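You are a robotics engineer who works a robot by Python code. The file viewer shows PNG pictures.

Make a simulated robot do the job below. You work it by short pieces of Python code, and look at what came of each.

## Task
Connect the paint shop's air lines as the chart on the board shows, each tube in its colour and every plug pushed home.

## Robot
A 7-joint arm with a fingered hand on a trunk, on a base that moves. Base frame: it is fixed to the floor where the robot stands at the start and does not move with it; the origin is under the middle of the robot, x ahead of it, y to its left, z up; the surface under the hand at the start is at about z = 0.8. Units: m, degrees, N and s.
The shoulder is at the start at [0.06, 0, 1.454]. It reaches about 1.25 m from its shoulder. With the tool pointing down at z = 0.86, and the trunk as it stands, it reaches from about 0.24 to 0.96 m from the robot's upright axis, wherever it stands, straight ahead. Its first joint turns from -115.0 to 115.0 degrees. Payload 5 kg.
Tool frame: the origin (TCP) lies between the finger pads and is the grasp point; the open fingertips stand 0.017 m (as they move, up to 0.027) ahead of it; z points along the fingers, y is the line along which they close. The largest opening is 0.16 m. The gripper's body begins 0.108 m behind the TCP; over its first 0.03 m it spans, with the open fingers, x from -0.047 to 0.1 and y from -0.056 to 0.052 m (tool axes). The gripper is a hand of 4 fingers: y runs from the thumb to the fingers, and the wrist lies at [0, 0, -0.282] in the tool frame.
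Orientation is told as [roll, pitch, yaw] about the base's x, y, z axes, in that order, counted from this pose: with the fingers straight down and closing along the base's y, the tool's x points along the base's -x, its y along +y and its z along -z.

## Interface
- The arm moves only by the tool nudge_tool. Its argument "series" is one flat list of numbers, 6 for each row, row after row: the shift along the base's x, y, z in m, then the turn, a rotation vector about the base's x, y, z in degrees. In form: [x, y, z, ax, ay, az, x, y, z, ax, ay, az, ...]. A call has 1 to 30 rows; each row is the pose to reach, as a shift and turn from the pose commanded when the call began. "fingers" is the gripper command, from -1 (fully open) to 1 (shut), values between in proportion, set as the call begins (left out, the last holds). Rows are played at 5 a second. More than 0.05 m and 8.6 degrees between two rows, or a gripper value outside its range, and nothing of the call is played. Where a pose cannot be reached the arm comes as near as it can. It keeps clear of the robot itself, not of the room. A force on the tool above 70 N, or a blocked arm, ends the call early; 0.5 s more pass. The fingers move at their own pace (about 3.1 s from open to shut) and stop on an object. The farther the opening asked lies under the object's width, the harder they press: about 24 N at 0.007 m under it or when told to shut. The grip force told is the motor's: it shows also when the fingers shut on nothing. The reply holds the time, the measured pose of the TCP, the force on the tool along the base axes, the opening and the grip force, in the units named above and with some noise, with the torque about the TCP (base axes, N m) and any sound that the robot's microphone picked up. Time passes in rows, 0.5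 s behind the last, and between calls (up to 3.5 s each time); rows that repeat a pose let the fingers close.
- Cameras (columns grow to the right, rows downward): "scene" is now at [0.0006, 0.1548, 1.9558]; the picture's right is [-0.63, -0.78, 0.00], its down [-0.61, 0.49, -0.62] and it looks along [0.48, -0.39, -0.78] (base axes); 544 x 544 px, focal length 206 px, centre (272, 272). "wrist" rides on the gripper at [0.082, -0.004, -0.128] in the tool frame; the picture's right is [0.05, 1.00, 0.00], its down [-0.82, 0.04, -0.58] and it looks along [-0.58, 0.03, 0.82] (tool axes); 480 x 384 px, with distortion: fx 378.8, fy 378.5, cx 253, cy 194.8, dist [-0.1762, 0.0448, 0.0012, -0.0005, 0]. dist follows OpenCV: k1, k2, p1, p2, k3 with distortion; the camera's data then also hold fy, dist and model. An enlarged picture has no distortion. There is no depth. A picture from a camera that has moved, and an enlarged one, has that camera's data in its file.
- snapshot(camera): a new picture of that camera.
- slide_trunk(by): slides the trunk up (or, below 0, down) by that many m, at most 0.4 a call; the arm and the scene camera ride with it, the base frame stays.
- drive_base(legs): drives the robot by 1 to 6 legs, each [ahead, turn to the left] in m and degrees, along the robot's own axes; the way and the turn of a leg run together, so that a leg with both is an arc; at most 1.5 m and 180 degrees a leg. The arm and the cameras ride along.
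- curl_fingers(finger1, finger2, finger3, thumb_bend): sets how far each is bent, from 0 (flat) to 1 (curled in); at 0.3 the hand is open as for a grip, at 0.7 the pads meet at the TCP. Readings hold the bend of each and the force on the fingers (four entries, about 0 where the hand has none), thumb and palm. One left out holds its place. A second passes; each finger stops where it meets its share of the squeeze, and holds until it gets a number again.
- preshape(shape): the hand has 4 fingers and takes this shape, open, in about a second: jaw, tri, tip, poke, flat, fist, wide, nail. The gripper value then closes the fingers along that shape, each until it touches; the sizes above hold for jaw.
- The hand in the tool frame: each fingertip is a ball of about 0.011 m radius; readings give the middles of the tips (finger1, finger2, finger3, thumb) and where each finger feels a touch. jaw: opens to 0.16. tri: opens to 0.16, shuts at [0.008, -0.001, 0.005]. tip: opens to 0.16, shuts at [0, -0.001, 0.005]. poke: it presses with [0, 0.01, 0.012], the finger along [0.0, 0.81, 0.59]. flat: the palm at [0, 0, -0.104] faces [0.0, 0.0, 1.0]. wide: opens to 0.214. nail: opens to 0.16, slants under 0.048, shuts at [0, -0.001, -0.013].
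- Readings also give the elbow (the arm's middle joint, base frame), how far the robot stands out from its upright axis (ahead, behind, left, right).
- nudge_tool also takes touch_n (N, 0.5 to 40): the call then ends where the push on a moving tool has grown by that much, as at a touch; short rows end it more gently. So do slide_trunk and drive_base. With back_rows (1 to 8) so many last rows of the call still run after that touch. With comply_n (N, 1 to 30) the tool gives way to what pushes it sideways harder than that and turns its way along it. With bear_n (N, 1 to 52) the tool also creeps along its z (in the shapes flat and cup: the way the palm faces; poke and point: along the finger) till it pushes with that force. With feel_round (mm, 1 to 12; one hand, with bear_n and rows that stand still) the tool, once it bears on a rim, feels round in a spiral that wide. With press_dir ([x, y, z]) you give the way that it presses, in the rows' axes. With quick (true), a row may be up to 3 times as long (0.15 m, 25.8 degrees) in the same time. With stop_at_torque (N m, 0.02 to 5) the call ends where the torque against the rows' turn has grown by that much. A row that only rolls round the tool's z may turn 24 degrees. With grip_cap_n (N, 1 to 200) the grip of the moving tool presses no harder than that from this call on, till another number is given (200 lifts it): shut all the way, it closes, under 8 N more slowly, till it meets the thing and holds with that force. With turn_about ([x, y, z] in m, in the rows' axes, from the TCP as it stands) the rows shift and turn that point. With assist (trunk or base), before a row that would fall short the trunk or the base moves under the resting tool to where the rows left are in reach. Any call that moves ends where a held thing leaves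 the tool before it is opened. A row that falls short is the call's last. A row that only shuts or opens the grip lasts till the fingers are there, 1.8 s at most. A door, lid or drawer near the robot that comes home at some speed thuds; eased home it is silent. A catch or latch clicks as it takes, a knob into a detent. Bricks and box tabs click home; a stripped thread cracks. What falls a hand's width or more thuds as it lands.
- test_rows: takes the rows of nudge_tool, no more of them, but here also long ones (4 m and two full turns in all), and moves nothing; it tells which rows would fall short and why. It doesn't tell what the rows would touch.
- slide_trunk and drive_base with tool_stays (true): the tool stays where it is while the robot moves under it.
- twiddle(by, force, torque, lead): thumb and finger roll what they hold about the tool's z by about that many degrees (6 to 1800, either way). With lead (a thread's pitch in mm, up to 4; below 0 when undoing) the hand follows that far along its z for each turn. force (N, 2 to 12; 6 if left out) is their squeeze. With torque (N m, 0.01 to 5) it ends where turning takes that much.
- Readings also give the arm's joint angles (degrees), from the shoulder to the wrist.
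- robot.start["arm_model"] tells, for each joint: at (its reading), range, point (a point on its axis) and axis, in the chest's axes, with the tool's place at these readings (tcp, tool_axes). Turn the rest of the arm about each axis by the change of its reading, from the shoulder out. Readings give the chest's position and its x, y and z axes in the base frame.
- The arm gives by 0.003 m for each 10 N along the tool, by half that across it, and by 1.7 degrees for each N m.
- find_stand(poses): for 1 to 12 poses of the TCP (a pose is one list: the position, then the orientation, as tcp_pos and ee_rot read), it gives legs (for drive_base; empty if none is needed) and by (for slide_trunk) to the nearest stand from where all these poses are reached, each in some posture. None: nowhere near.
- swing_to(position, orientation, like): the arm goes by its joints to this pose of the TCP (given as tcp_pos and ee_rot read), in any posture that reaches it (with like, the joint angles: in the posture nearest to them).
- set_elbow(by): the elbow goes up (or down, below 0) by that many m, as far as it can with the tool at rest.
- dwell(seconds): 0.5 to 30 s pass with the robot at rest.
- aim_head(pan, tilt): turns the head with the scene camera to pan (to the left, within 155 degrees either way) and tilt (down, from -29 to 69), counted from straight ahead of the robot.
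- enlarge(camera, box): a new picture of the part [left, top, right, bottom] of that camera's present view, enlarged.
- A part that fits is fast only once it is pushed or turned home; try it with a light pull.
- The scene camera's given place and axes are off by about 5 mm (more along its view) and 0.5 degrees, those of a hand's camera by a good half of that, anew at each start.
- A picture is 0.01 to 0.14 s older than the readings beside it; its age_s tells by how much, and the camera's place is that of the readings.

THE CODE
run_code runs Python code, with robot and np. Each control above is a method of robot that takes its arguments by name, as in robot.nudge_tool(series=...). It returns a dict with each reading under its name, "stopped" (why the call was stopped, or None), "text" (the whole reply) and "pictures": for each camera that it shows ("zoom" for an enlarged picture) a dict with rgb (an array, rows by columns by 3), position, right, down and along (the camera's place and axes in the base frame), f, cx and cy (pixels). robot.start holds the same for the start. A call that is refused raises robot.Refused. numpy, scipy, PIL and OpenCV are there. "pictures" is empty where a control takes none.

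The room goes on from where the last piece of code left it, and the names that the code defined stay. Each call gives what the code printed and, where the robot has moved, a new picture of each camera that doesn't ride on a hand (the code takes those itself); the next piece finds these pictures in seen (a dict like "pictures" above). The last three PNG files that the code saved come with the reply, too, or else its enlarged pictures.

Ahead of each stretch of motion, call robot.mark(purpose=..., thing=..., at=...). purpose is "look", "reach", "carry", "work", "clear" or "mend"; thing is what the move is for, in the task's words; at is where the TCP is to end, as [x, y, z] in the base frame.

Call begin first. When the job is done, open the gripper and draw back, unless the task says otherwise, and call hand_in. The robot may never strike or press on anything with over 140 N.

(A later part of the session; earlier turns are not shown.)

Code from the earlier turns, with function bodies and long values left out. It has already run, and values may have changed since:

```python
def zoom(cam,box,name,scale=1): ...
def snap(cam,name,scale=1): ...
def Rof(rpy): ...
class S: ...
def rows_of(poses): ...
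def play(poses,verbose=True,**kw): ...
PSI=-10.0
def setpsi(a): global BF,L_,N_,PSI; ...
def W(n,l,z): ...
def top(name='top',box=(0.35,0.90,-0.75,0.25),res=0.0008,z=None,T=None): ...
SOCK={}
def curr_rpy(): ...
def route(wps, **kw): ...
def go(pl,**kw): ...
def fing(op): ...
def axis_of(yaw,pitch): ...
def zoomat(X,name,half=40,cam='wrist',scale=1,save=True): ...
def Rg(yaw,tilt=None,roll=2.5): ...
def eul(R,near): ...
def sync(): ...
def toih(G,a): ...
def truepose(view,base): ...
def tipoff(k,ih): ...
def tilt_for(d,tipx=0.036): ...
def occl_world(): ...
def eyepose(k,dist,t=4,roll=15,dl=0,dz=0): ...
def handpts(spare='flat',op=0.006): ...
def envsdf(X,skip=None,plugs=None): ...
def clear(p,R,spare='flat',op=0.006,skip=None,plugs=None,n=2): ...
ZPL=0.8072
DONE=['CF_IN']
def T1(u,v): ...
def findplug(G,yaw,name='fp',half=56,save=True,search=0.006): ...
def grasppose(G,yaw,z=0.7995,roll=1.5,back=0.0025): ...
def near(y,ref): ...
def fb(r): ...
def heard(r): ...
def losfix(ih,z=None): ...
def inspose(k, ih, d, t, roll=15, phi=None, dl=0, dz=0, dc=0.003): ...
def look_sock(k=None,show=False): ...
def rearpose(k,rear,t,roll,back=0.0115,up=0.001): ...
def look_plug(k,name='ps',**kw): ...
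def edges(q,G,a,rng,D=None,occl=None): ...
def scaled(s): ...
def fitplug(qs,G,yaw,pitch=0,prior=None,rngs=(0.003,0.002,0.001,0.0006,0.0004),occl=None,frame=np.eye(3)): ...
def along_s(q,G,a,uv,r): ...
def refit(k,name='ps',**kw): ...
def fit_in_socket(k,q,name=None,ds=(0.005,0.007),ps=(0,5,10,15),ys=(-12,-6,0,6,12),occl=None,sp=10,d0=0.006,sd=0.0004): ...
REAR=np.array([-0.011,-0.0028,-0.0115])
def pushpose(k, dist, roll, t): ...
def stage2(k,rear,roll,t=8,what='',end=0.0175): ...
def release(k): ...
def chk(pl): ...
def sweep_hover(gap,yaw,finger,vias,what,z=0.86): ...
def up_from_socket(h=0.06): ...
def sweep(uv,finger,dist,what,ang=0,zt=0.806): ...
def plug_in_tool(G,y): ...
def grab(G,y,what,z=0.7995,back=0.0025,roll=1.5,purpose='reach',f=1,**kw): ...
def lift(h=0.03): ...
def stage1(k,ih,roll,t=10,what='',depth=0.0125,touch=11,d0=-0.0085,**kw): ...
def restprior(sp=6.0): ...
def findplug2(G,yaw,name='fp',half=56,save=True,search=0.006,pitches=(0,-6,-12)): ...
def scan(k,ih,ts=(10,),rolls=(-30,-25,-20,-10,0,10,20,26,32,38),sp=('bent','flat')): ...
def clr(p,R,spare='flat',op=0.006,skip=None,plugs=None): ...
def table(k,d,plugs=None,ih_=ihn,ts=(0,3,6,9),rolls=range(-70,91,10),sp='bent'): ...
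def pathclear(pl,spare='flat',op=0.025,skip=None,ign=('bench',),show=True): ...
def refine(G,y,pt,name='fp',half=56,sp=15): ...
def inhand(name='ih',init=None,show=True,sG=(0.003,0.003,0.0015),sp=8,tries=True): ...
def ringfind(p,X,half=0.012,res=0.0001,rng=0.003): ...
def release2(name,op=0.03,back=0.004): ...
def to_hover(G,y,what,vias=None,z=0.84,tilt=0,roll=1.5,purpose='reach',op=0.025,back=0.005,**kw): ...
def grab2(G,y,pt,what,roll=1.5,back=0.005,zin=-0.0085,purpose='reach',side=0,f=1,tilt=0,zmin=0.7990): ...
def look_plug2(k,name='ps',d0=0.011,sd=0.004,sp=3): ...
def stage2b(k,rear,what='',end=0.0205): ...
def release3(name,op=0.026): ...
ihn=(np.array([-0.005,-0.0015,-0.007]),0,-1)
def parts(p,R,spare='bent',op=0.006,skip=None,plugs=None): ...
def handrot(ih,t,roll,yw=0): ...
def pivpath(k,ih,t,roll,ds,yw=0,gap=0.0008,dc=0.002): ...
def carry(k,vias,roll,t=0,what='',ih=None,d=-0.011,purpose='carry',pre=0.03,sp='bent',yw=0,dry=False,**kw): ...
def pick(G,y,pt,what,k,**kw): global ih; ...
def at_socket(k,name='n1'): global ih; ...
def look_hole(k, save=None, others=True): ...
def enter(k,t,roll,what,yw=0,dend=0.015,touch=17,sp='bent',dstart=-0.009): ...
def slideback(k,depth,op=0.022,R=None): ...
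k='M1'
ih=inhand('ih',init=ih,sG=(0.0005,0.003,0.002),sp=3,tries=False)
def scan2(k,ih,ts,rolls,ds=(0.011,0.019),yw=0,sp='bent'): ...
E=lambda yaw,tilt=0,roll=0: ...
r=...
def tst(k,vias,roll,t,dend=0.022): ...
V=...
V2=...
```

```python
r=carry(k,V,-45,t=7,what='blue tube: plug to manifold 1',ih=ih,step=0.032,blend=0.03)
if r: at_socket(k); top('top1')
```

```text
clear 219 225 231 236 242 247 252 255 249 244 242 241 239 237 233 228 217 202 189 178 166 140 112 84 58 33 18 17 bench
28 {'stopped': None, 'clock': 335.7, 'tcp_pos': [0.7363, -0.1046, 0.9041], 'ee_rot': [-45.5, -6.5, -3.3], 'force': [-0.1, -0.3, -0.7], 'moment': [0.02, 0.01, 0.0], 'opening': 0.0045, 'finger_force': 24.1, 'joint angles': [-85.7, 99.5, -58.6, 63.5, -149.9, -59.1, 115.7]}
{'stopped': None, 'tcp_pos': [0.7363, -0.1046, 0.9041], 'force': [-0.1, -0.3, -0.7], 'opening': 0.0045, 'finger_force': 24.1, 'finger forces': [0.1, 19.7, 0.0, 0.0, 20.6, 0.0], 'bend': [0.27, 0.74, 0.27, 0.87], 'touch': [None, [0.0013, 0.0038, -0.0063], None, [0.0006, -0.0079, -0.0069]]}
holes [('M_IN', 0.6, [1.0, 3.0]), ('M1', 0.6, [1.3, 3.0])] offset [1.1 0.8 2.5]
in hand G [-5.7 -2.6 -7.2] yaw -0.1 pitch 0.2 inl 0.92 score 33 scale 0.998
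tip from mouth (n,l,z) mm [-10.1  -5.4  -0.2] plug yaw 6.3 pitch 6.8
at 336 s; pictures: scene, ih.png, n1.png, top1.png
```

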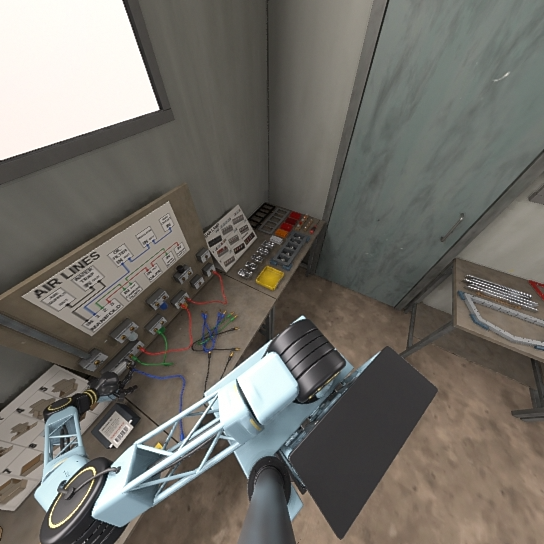

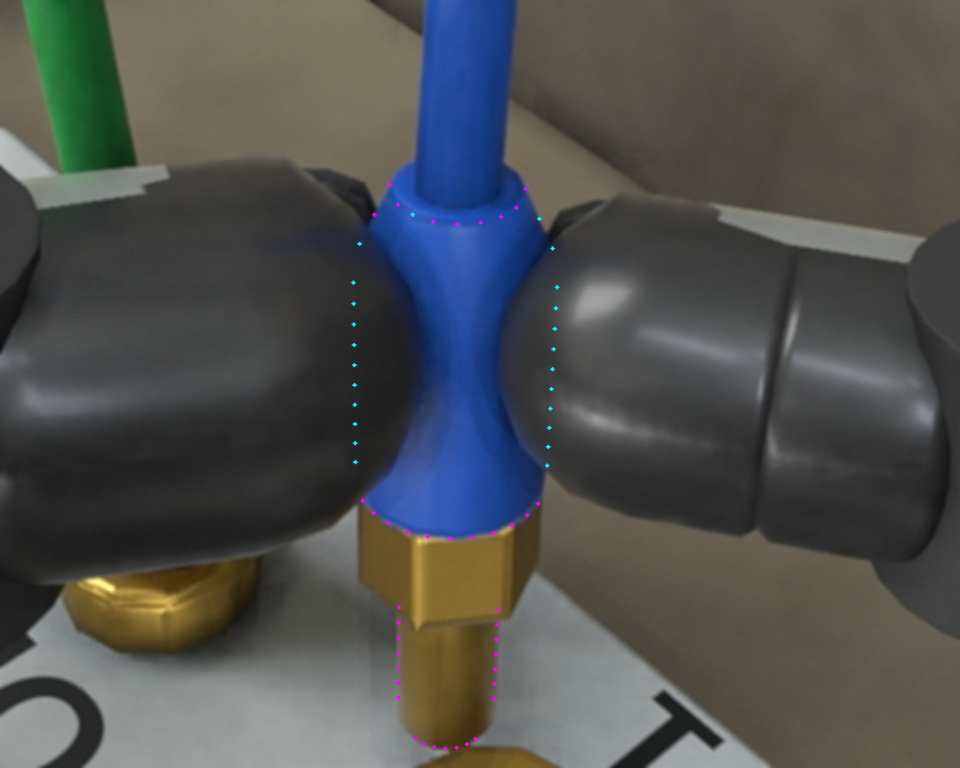

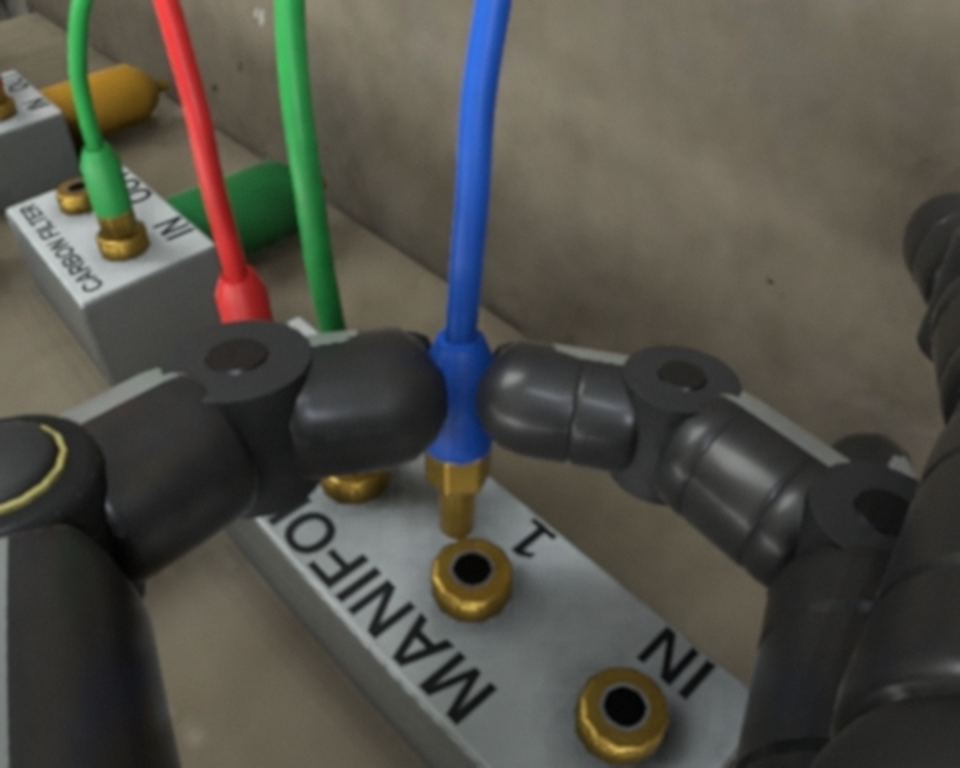

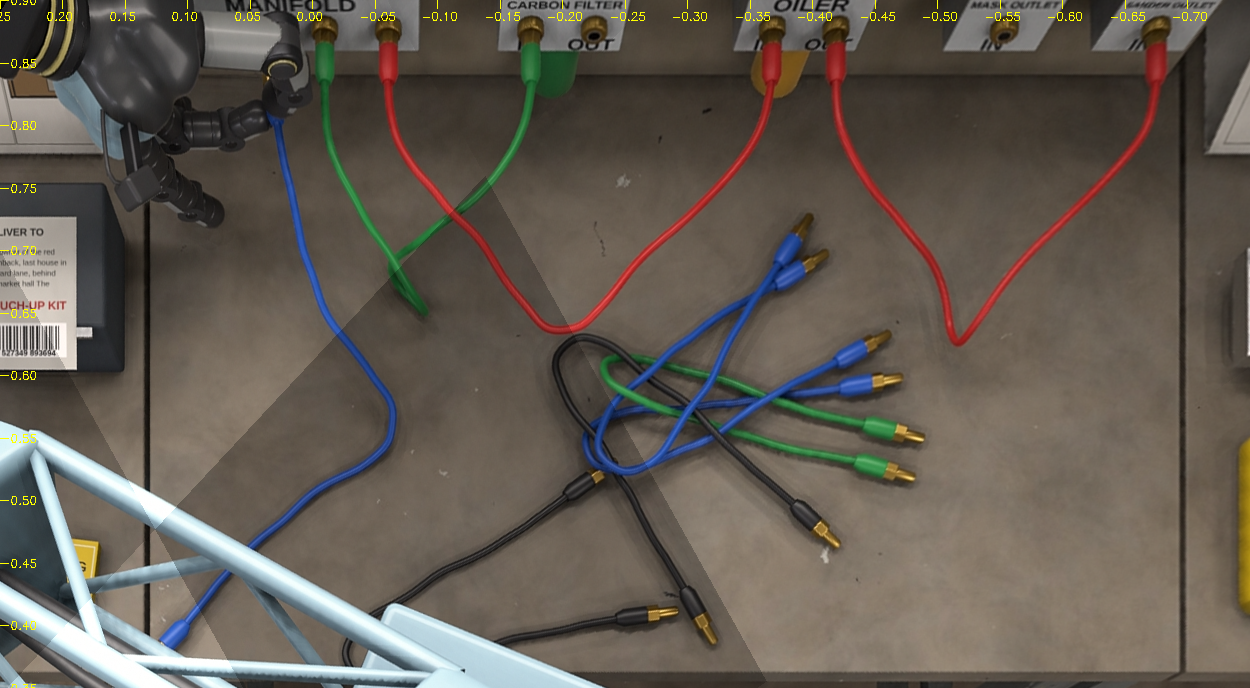

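```python
def enter(k,t,roll,what,yw=0,dend=0.015,touch=17,sp='bent',first=True):
    robot.mark(purpose='work',thing=what,at=[float(x) for x in pivpath(k,ih,t,roll,[0.017],yw)[0][0]])
    if first:
        play(pivpath(k,ih,t,roll,[-0.007,-0.004],yw),verbose=False); look_hole(k); tipoff(k,ih)
    ds1=np.array([-2,0.5,3,4.5])/1000; ds2=list(np.arange(0.0065,dend-0.0005,0.002))+[dend]
    pl1=pivpath(k,ih,t,roll,ds1,yw); pl2=pivpath(k,ih,t,roll,ds2,yw)
    pathclear(pl1+[(p-N_*min(0.0055,max(0,d-0.006)*0.55),R) for (p,R),d in zip(pl2,ds2)],sp,0.005,skip=k)
    r=play(pl1,touch_n=6,verbose=False); print(fb(r)); heard(r)
    if r['stopped']: sync(); S.p=S.p-S.off; tipoff(k,ih); zoom('wrist',[140,160,330,312],'n2',2); return None
    r=play(pl2,touch_n=touch,verbose=False); print(fb(r)); heard(r)
    if r['stopped']: sync(); S.p=S.p-S.off
    zoom('wrist',[140,160,330,312],'n2',2); return r
r=enter(k,7.5,-45,'blue tube: plug into manifold 1')
```

```text
holes [('M_IN', 0.6, [0.4, 0.8]), ('M1', 0.44, [-0.0, 0.8])] offset [-0.7  0.4  1.1]
tip from mouth (n,l,z) mm [-4.9  0.7 -1.3] plug yaw 5.1 pitch 5.4
clear 17 17 15 13 12 11 10 9 8 boxAS
{'stopped': None, 'tcp_pos': [0.7493, -0.0998, 0.9053], 'force': [-4.2, 0.5, -0.4], 'opening': 0.0045, 'finger_force': 23.9, 'finger forces': [0.0, 20.9, 0.0, 0.0, 20.9, 0.0], 'bend': [0.27, 0.74, 0.27, 0.59], 'touch': [None, [0.0008, 0.004, -0.006], None, [-0.0006, -0.0077, -0.0077]]}
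{'stopped': None, 'tcp_pos': [0.7574, -0.0986, 0.9071], 'force': [-12.7, 0.6, -1.8], 'opening': 0.0047, 'finger_force': 23.6, 'finger forces': [0.1, 22.7, 0.1, 0.1, 23.6, 0.0], 'bend': [0.27, 0.74, 0.27, 0.59], 'touch': [None, [-0.0038, 0.0036, -0.0048], None, [-0.0026, -0.0076, -0.007]]}
at 339 s; pictures: scene, n2.png
```

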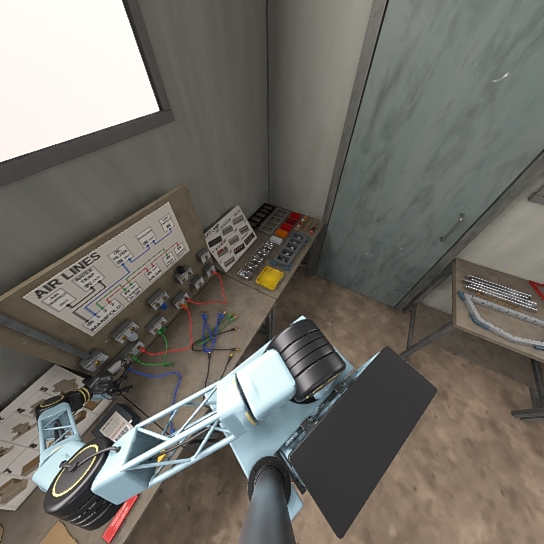

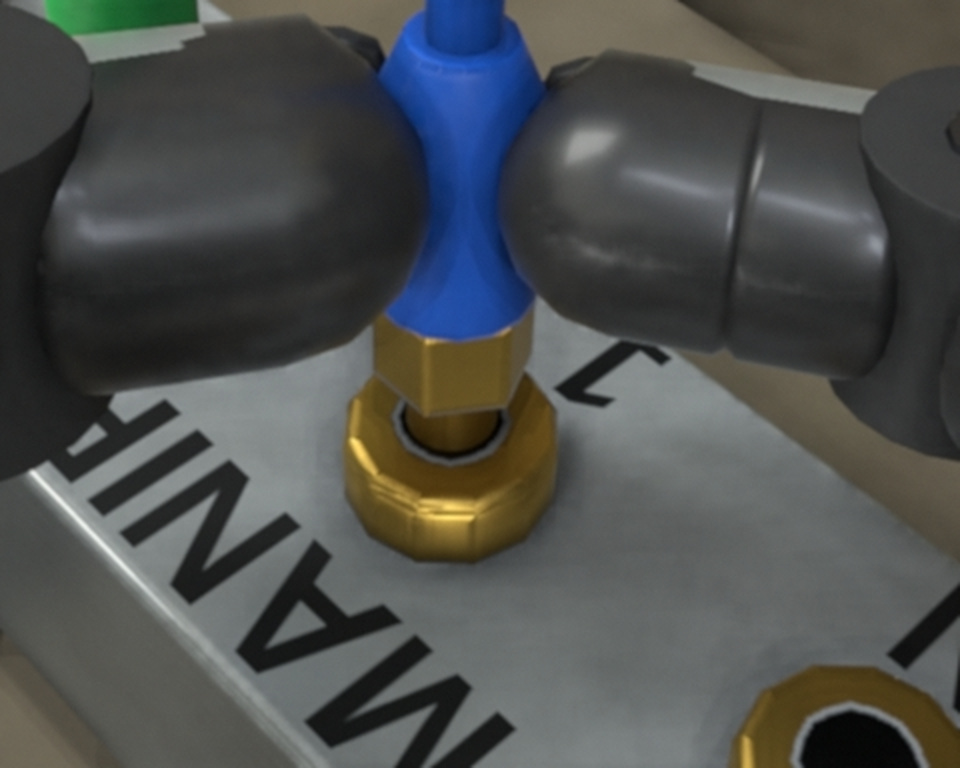

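```python
def finish(k,what,d0=0.010):
    r=slideback(k,d0); pc=S.p.copy()
    sync(); S.off=S.p-pc   # the commanded pose is the better guess of where the hand is
    d,rear=look_plug2(k,d0=d0)
    rt=S.R.T@(rear-S.p)
    if d<0.0065 or abs(rt[1]-REAR[1])>0.003 or abs(rt[2]-REAR[2])>0.003: print('check first'); return None
    r=stage2b(k,rear,what); zoom('wrist',[140,160,330,312],'n2',2); return r
r=finish(k,'blue tube: push plug home in manifold 1',0.0095)
top('top1')
```

```text
clear 7 11 11 11 posterL
{'stopped': None, 'tcp_pos': [0.7361, -0.0968, 0.9021], 'force': [0.3, 0.1, -0.2], 'opening': 0.0234, 'finger_force': 0.0, 'finger forces': [0.0, 0.1, 0.0, 0.0, 0.0, 0.0], 'bend': [0.02, 0.7, 0.02, 0.55], 'touch': None}
M1 depth 9.2 mm yaw 2.2 pitch 2.8 inl 1.00 score 39
rear in tool [-12.5  -4.7  -9.4]
{'stopped': None, 'tcp_pos': [0.7366, -0.1011, 0.9037], 'force': [0.1, 0.0, -0.2], 'opening': 0.0003, 'finger_force': 23.9, 'finger forces': [0.0, 0.0, 0.1, 0.0, 0.0, 0.0], 'bend': [0.05, 0.75, 0.06, 0.86], 'touch': None}
{'stopped': None, 'tcp_pos': [0.7485, -0.1012, 0.9038], 'force': [-31.4, 3.2, 1.6], 'opening': 0.0003, 'finger_force': 24.1, 'finger forces': [0.1, 2.5, 0.1, 0.1, 14.8, 0.1], 'bend': [0.27, 0.76, 0.26, 0.86], 'touch': [None, [-0.0069, 0.0022, -0.0118], None, [-0.0082, -0.0056, -0.0129]]}
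['heard: snap']
at 345 s; pictures: scene, ps.png, n2.png, top1.png
```

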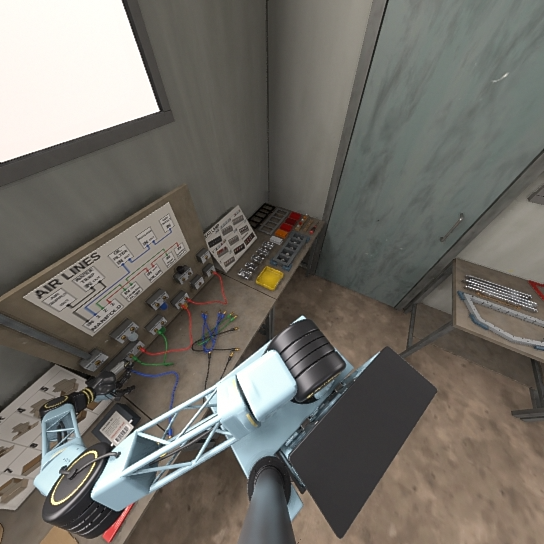

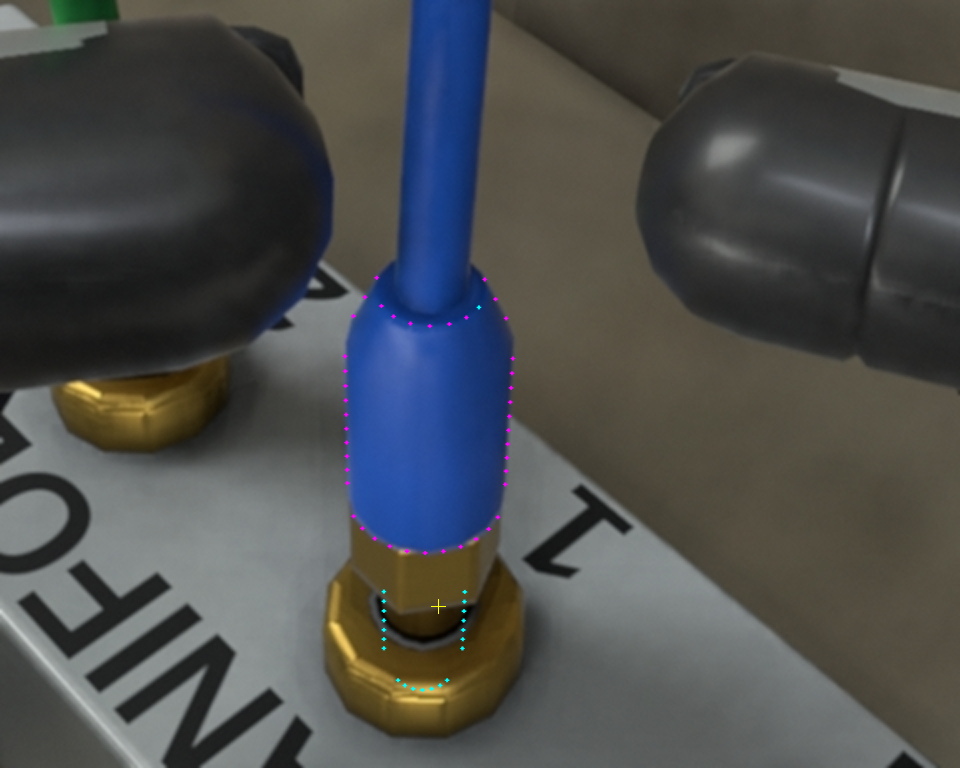

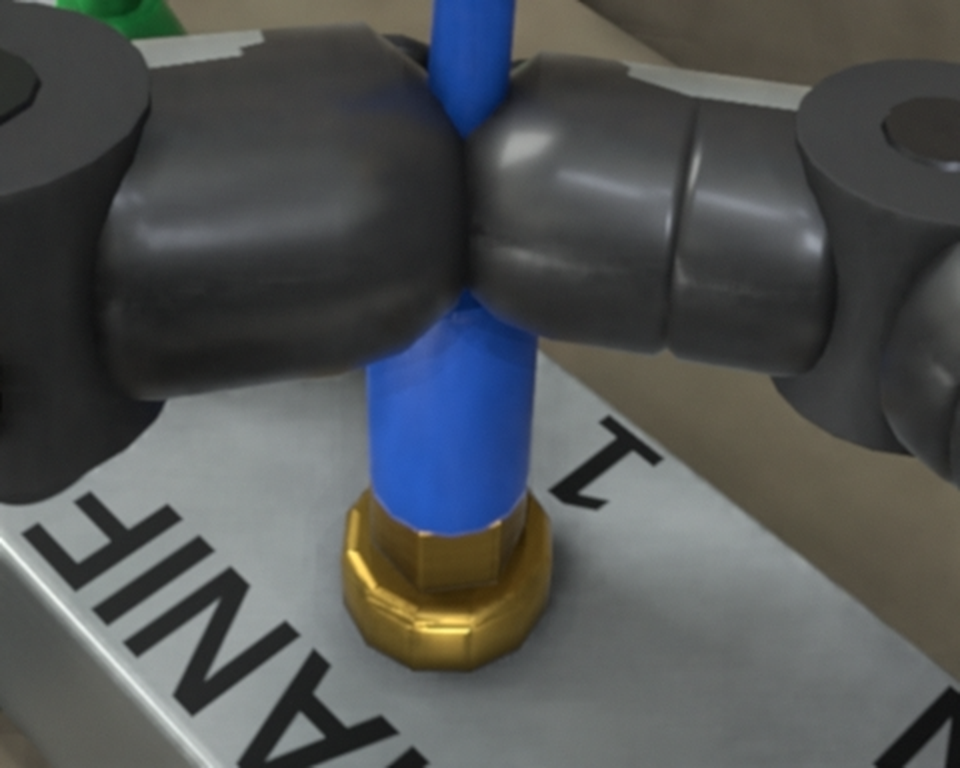

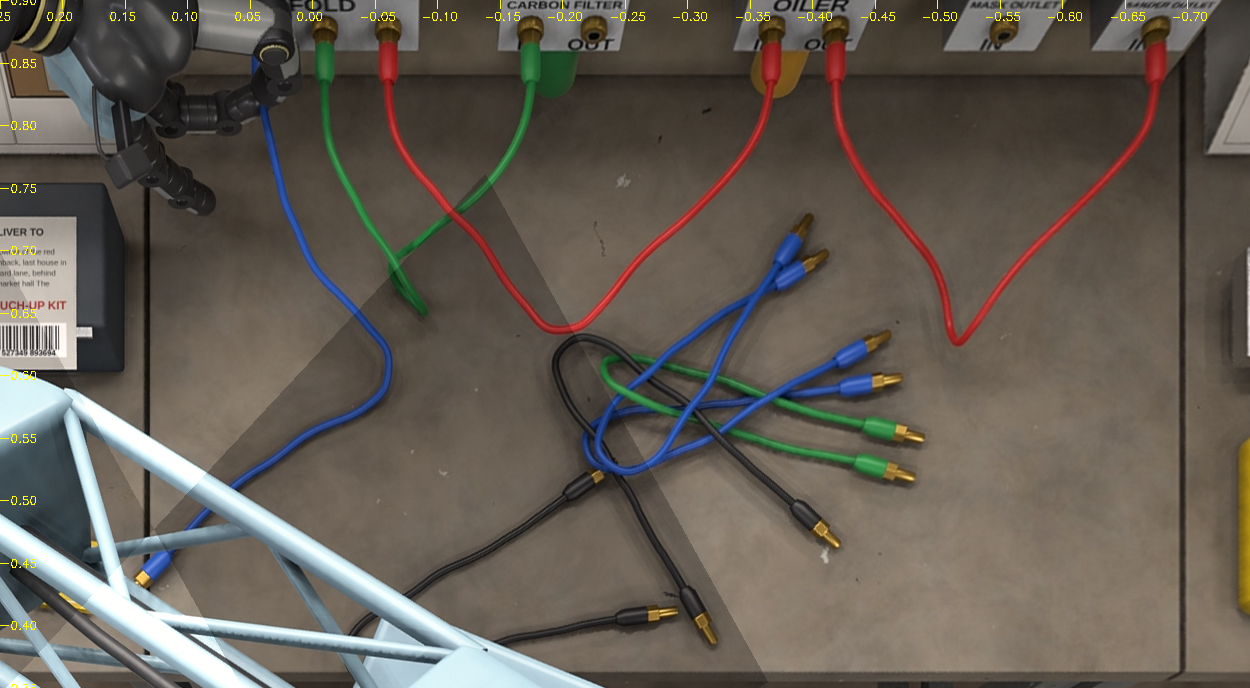

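```python
DONE.append('M1')
release3('manifold 1')
G=W(0.513,-0.215,ZPL); y=-58+PSI
r=to_hover(G,y,'black tube: first plug',vias=[(W(0.66,0.04,1.0),E(-5,-4,-24)),(W(0.53,-0.14,0.98),E(-45,0,-3))])
if r: G,y,pt=findplug2(G,y,search=0.008); top('top1')
```

```text
{'stopped': None, 'tcp_pos': [0.7354, -0.0857, 0.9171], 'force': [0.4, 0.2, 0.7], 'opening': 0.0271, 'finger_force': 0.1, 'finger forces': [0.0, 0.1, 0.0, 0.0, 0.0, 0.0], 'bend': [0.02, 0.69, 0.02, 0.54], 'touch': None}
clear 22 54 90 104 92 80 83 93 103 103 94 87 94 100 plugM1
14 {'stopped': None, 'clock': 349.6, 'tcp_pos': [0.4694, -0.289, 0.8397], 'ee_rot': [1.7, 0.1, -67.5], 'force': [0.5, 0.0, -0.2], 'moment': [-0.02, -0.01, -0.05], 'opening': 0.025, 'finger_force': 0.1, 'joint angles': [-64.0, 82.4, -36.6, 120.1, -62.3, -41.9, 60.1]}
plug [ 0.5101 -0.2134  0.8071] yaw -54.7 pitch 1.9 inl 0.91 score 41
plug [ 0.51   -0.2133  0.8073] yaw -54.9 pitch -2.1 inl 0.88 score 41
at 350 s; pictures: scene, n1.png, fp.png, top1.png
```

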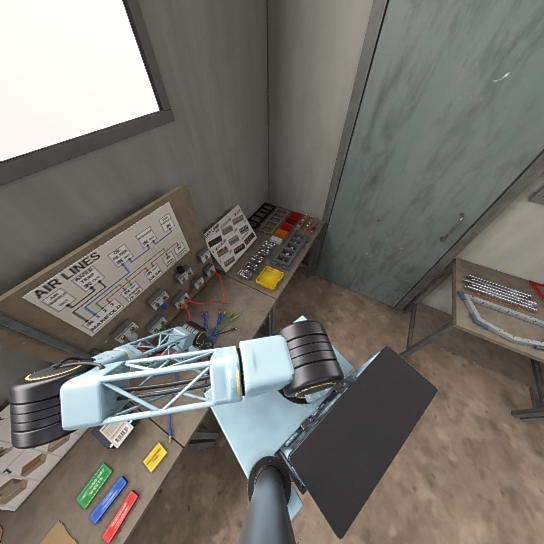

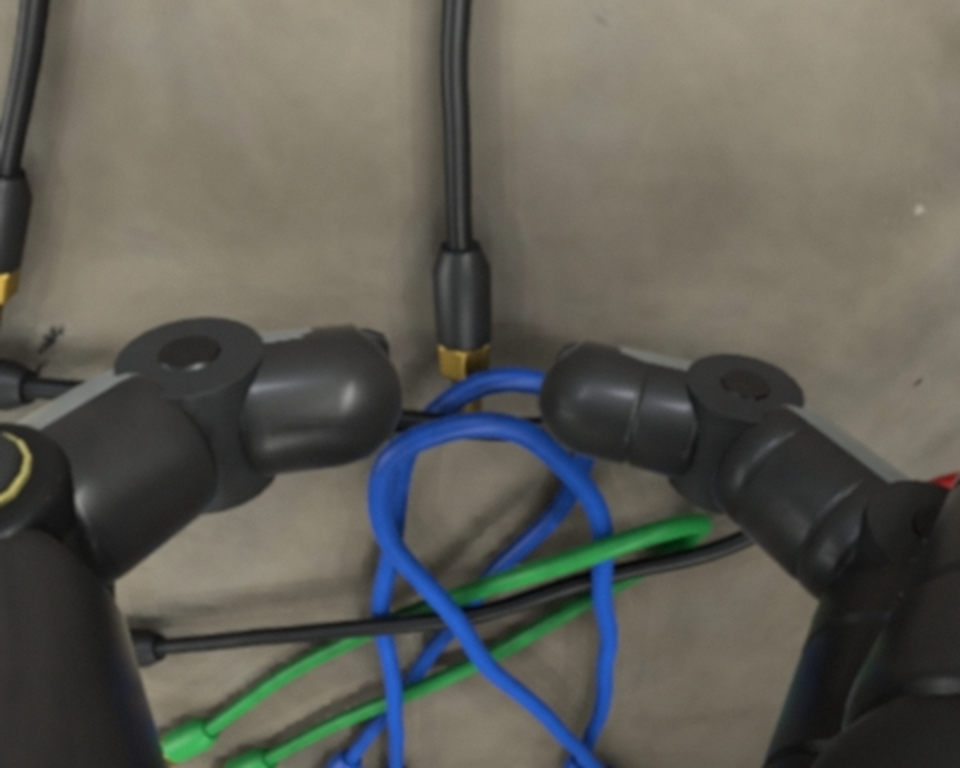

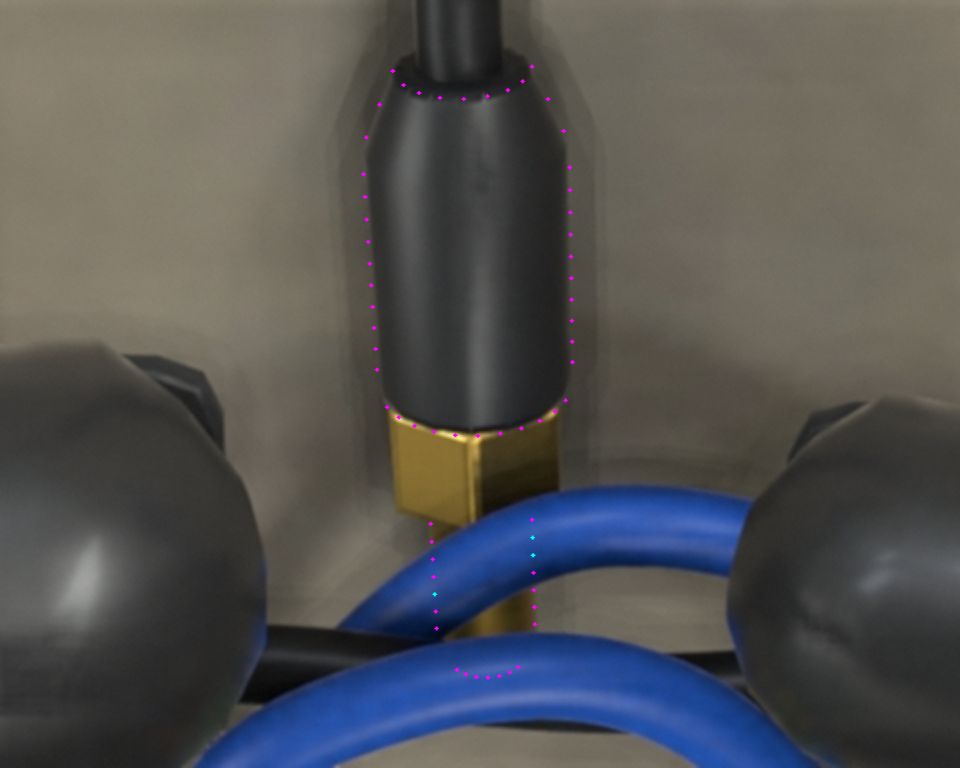

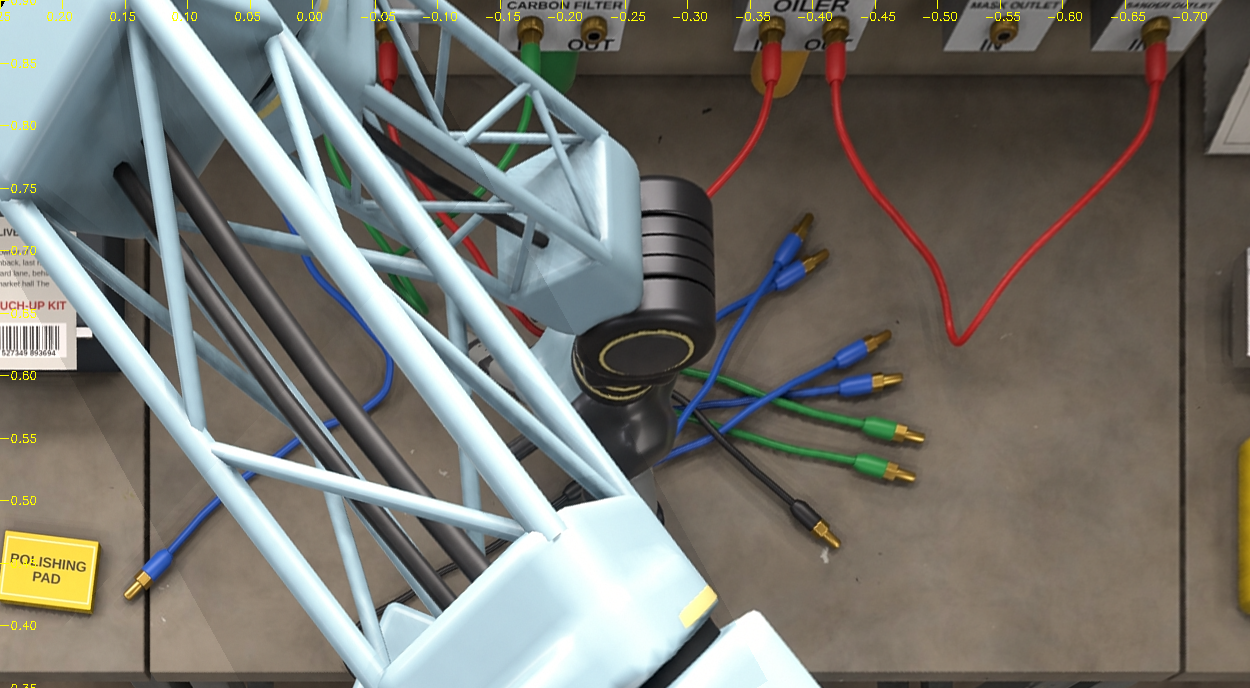

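```python
k='M_IN'
scan2(k,ihn,(7,9,11),range(-50,-5,5),ds=(0.0105,))
for ro in(-40,-30,-25,-20): print(ro,parts(*pivpath(k,ihn,9,ro,[0.0105])[0],'bent',0.005,k),'|',parts(*pushpose(k,0.042,ro,10),'flat',0.022,k),'|',parts(*pushpose(k,0.031,ro,10),'bent',0.0,k))
def pick(G,y,pt,what,k,draw=0.0,**kw):
    global ih
    r=grab2(G,y,pt,what,**kw)
    if r is None or r['stopped']: return False
    ih=inhand('ih0',init=S.g0,sG=(0.001,0.003,0.0007),sp=2,tries=False,show=False)
    robot.mark(purpose='carry',thing=what+' to '+k,at=[float(x) for x in SOCK[k]-N_*0.05]); a=axis_of(y,0)
    rows=[(0.004,0.1),(0.012,0.4),(0.025,1)] if not draw else [(0.003,0.15),(0.006,0.5),(0.012,0.85),(0.025,1)]
    r=play([(S.p+[0,0,z]-a*draw*f,S.R) for z,f in rows],verbose=False); print(fb(r))
    ih=inhand('ih',init=ih,sG=(0.0005,0.003,0.003),sp=2,tries=False)
    return S.ihq[1]>15 and r['touch'] is not None
ok=pick(G,y,-1.2,'black tube: first plug',k,draw=0.03); snap('wrist','n1',2)
```

```text
M_IN t 7 -50:-4 -45:-6 -40:-8 -35:-6 -30:-3 -25:0 -20:2 -15:0 -10:-3
M_IN t 9 -50:-4 -45:-6 -40:-8 -35:-5 -30:-3 -25:0 -20:3 -15:0 -10:-3
M_IN t 11 -50:-4 -45:-6 -40:-8 -35:-5 -30:-2 -25:1 -20:4 -15:0 -10:-3
-40 f3-posterL -8   | f3-posterL 12   | f3-posterL 1  
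-30 th-plugM1 11  f3-posterL -3   |  | th-plugM1 8  f3-posterL 6  
-25 th-plugM1 7  f3-posterL 0  palm-bossAS 11   | th-plugM1 9   | th-plugM1 5  f3-posterL 9  
-20 th-plugM1 4  f3-posterL 3  palm-bossAS 6   | th-plugM1 6   | th-plugM1 3  f3-posterL 12  
{'stopped': None, 'tcp_pos': [0.4682, -0.2895, 0.804], 'force': [4.0, 0.5, 2.7], 'opening': 0.025, 'finger_force': 0.1, 'finger forces': [0.0, 0.1, 0.0, 0.0, 0.1, 0.1], 'bend': [0.03, 0.69, 0.0, 0.54], 'touch': None}
{'stopped': None, 'tcp_pos': [0.4677, -0.2896, 0.8036], 'force': [2.6, -0.2, 3.3], 'opening': 0.0048, 'finger_force': 5.7, 'finger forces': [0.0, 4.3, 0.1, 0.0, 5.0, 0.0], 'bend': [0.06, 0.74, 0.0, 0.59], 'touch': [None, [0.0015, 0.004, -0.0046], None, [-0.0015, -0.0077, -0.0065]]}
expected in hand [-3.6 -2.5 -5.8] [ 0.1 -1.2]
in hand G [-4.1 -2.5 -5.5] yaw -0.9 pitch -2.2 inl 0.89 score 27 scale 0.990
{'stopped': None, 'tcp_pos': [0.4559, -0.2655, 0.8283], 'force': [5.3, -7.5, 2.7], 'opening': 0.002, 'finger_force': 16.3, 'finger forces': [0.0, 12.3, 0.1, 0.1, 12.8, 0.0], 'bend': [0.12, 0.74, 0.03, 0.59], 'touch': [None, [-0.0054, 0.0039, -0.003], None, [-0.0052, -0.0079, -0.0047]]}
in hand G [-4.2 -1.8 -5.2] yaw -0.8 pitch -1.5 inl 0.80 score 9 scale 0.992
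at 356 s; pictures: scene, ih.png, n1.png
```

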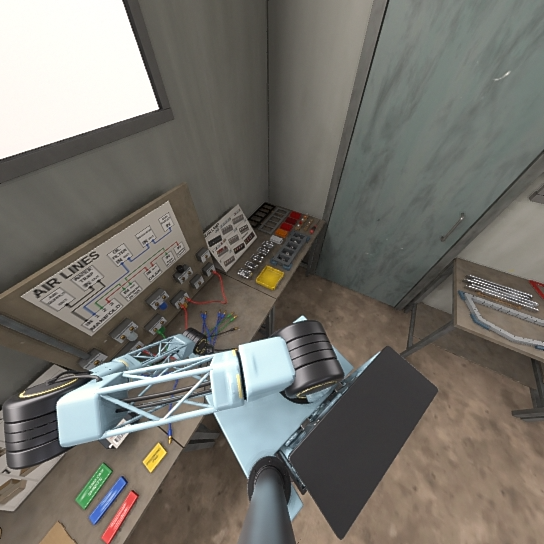

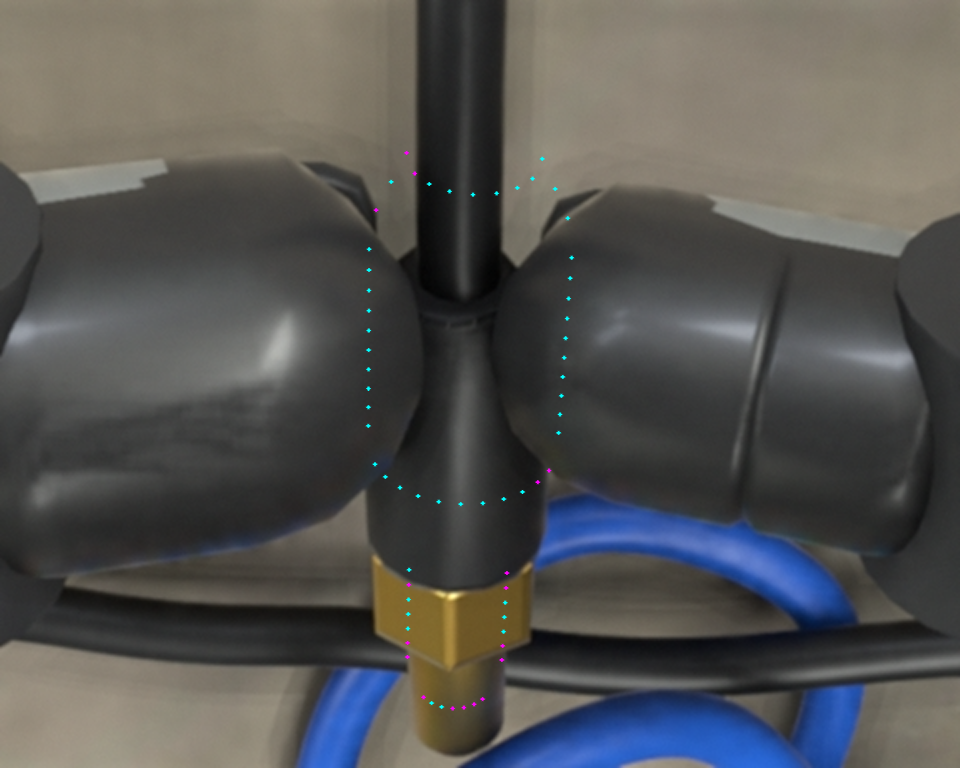

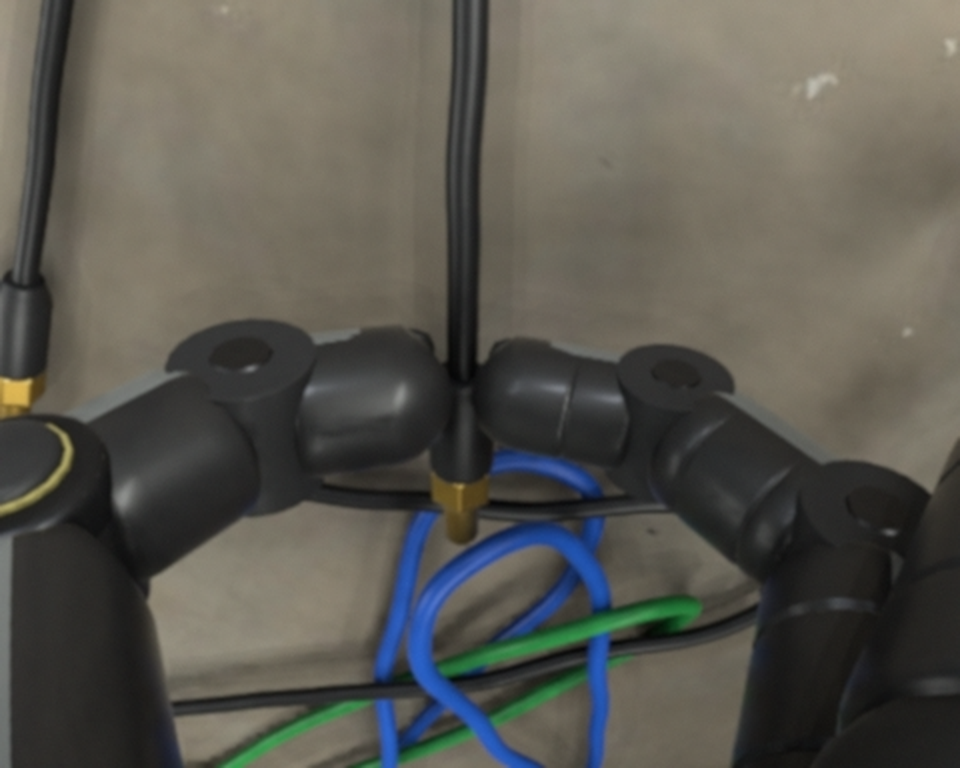

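```python
print(S.last['text'])
zoomat(W(0.60,-0.17,0.83),'n3',40,cam='scene',scale=2)
zoom('wrist',[280,184,480,384],'n2',2)
ih=inhand('ih',init=(np.array([-0.010,-0.002,-0.005]),0,-10),sG=(0.003,0.003,0.002),sp=8)
```

```text
clock: 355.1
tcp_pos: [0.4559, -0.2655, 0.8283]
ee_rot: [2.0, 0.0, -66.2]
force: [5.3, -7.5, 2.7]
moment: [0.24, -0.25, -0.94]
opening: 0.002
finger_force: 16.3
shape: nail
bend: [0.12, 0.74, 0.03, 0.59]
finger forces: [0.0, 12.3, 0.1, 0.1, 12.8, 0.0]
fingertips: [[0.0304, 0.1126, -0.0049], [-0.0001, 0.0111, -0.0106], [-0.0305, 0.123, -0.0138], [-0.0002, -0.0173, -0.0139]]
touch: [-, [-0.0054, 0.0039, -0.003], -, [-0.0052, -0.0079, -0.0047]]
joint angles: [-66.9, 83.0, -35.4, 121.4, -58.3, -42.1, 58.1]
elbow: [0.4405, 0.0209, 1.4726]
joints allow a turn about the tool's z of: [300.0, -90.0]
trunk travel left (down, up): [-0.8, 0.19]
robot x, y, heading: [-0.0345, -0.2178, -32.0]
stands out: [0.556, 0.31, 0.546, 0.35]
chest position: [-0.0347, -0.2178, 1.4459]
chest axes: [[0.8511, -0.5251, -0.0006], [0.5251, 0.8511, 0.0], [0.0005, -0.0003, 1.0]]
head pan, tilt: [-38.8, 51.6]
in hand G [-14.1  -1.5  -4.6] yaw 1.0 pitch 0.5 inl 0.75 score 22 scale 0.984
at 356 s; pictures: n3.png, n2.png, ih.png
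```

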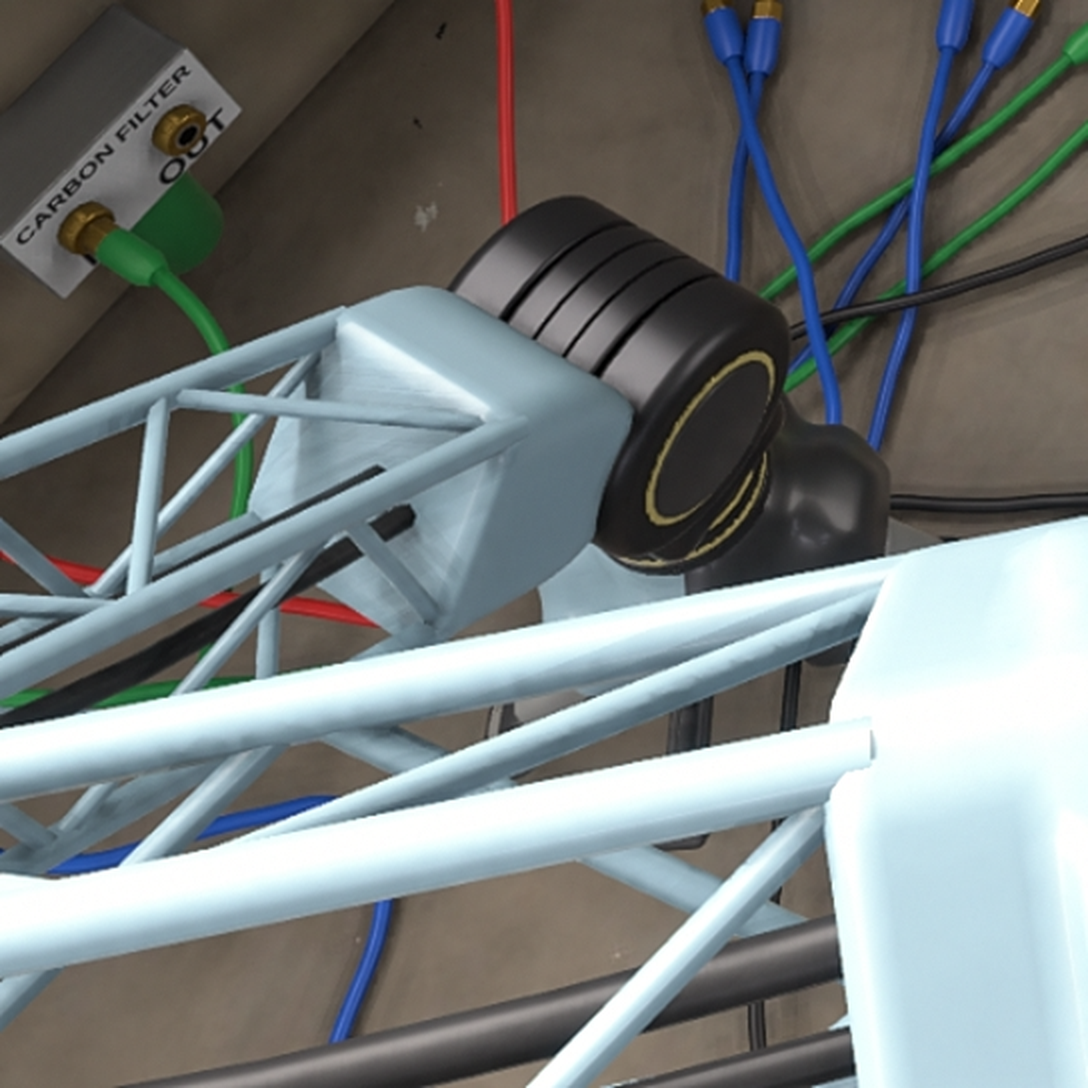

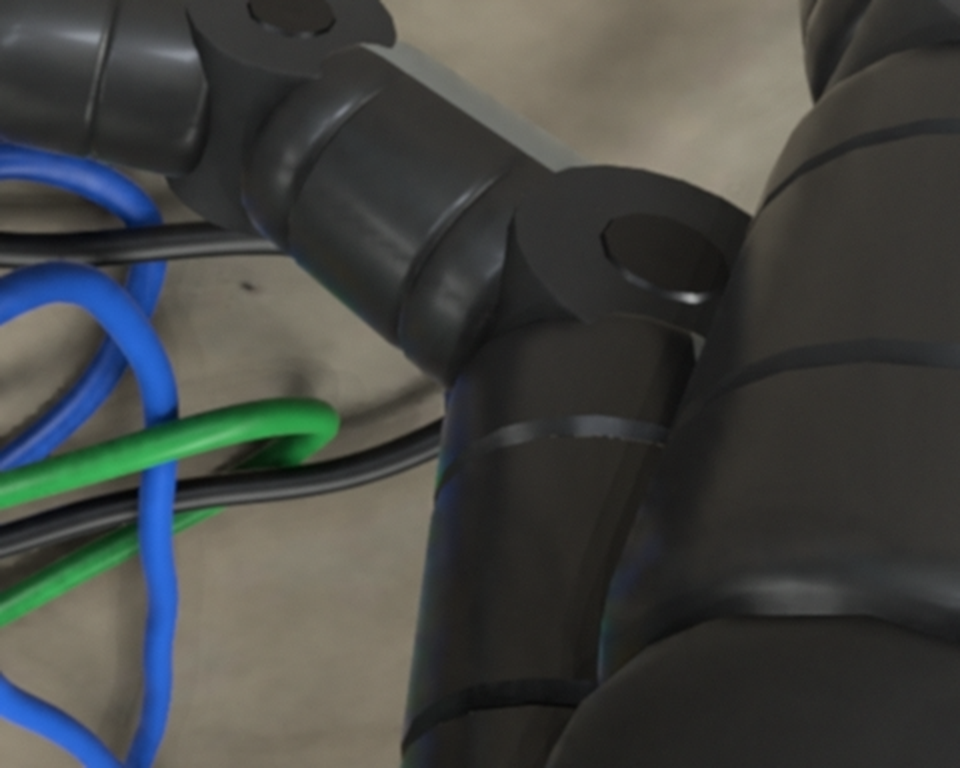

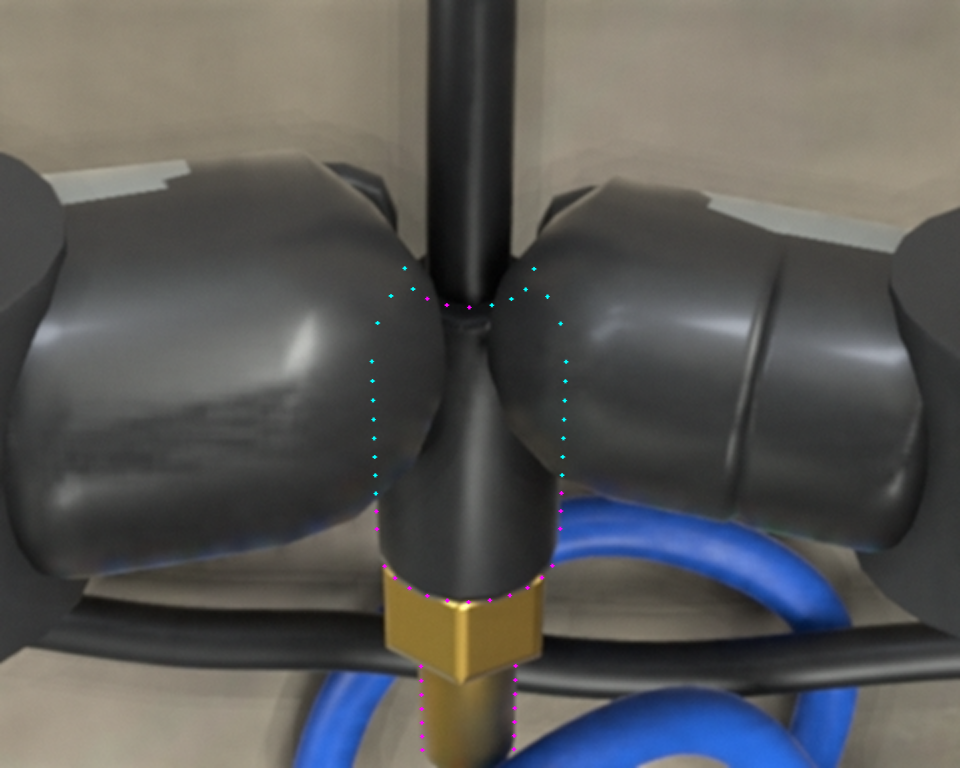

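```python
sync(); e=E(-52,0,1.5); R=Rof(e)
Gt=W(0.476,-0.168,ZPL); p=Gt-R@np.array([-0.014,-0.0018,-0.0047]); p[2]=0.8045
robot.mark(purpose='mend',thing='black tube: unhook the spare finger, set the plug down',at=[float(x) for x in p])
pl=route([(S.p+[0,0,0.04]+N_*0.004,curr_rpy())],step=0.018,blend=0)
r=go(pl,verbose=False); print(fb(r),r['moment']); heard(r)
if np.linalg.norm(r['force'])<2.5 and r['touch']:
    pl=route([(p+[0,0,0.045],e),(p+[0,0,0.012],e),(p,e)],step=0.02,blend=0.008)
    r=go(pl,verbose=False); print(fb(r)); heard(r)
    r=play([(S.p,S.R),(S.p,S.R),(S.p+[0,0,0.008],S.R)],fingers=fing(0.025),verbose=False); print(fb(r)); heard(r)
sync(); snap('wrist','n1',2)
```

```text
{'stopped': None, 'tcp_pos': [0.4596, -0.2635, 0.8682], 'force': [3.3, -4.3, 0.5], 'opening': 0.0001, 'finger_force': 23.4, 'finger forces': [0.0, 23.0, 0.0, 0.0, 22.4, 0.0], 'bend': [0.26, 0.74, 0.16, 0.86], 'touch': [None, [-0.0043, 0.0046, -0.0039], None, [-0.0052, -0.0066, -0.0035]]} [0.03, -0.07, -0.46]
at 358 s; pictures: scene, n1.png
```

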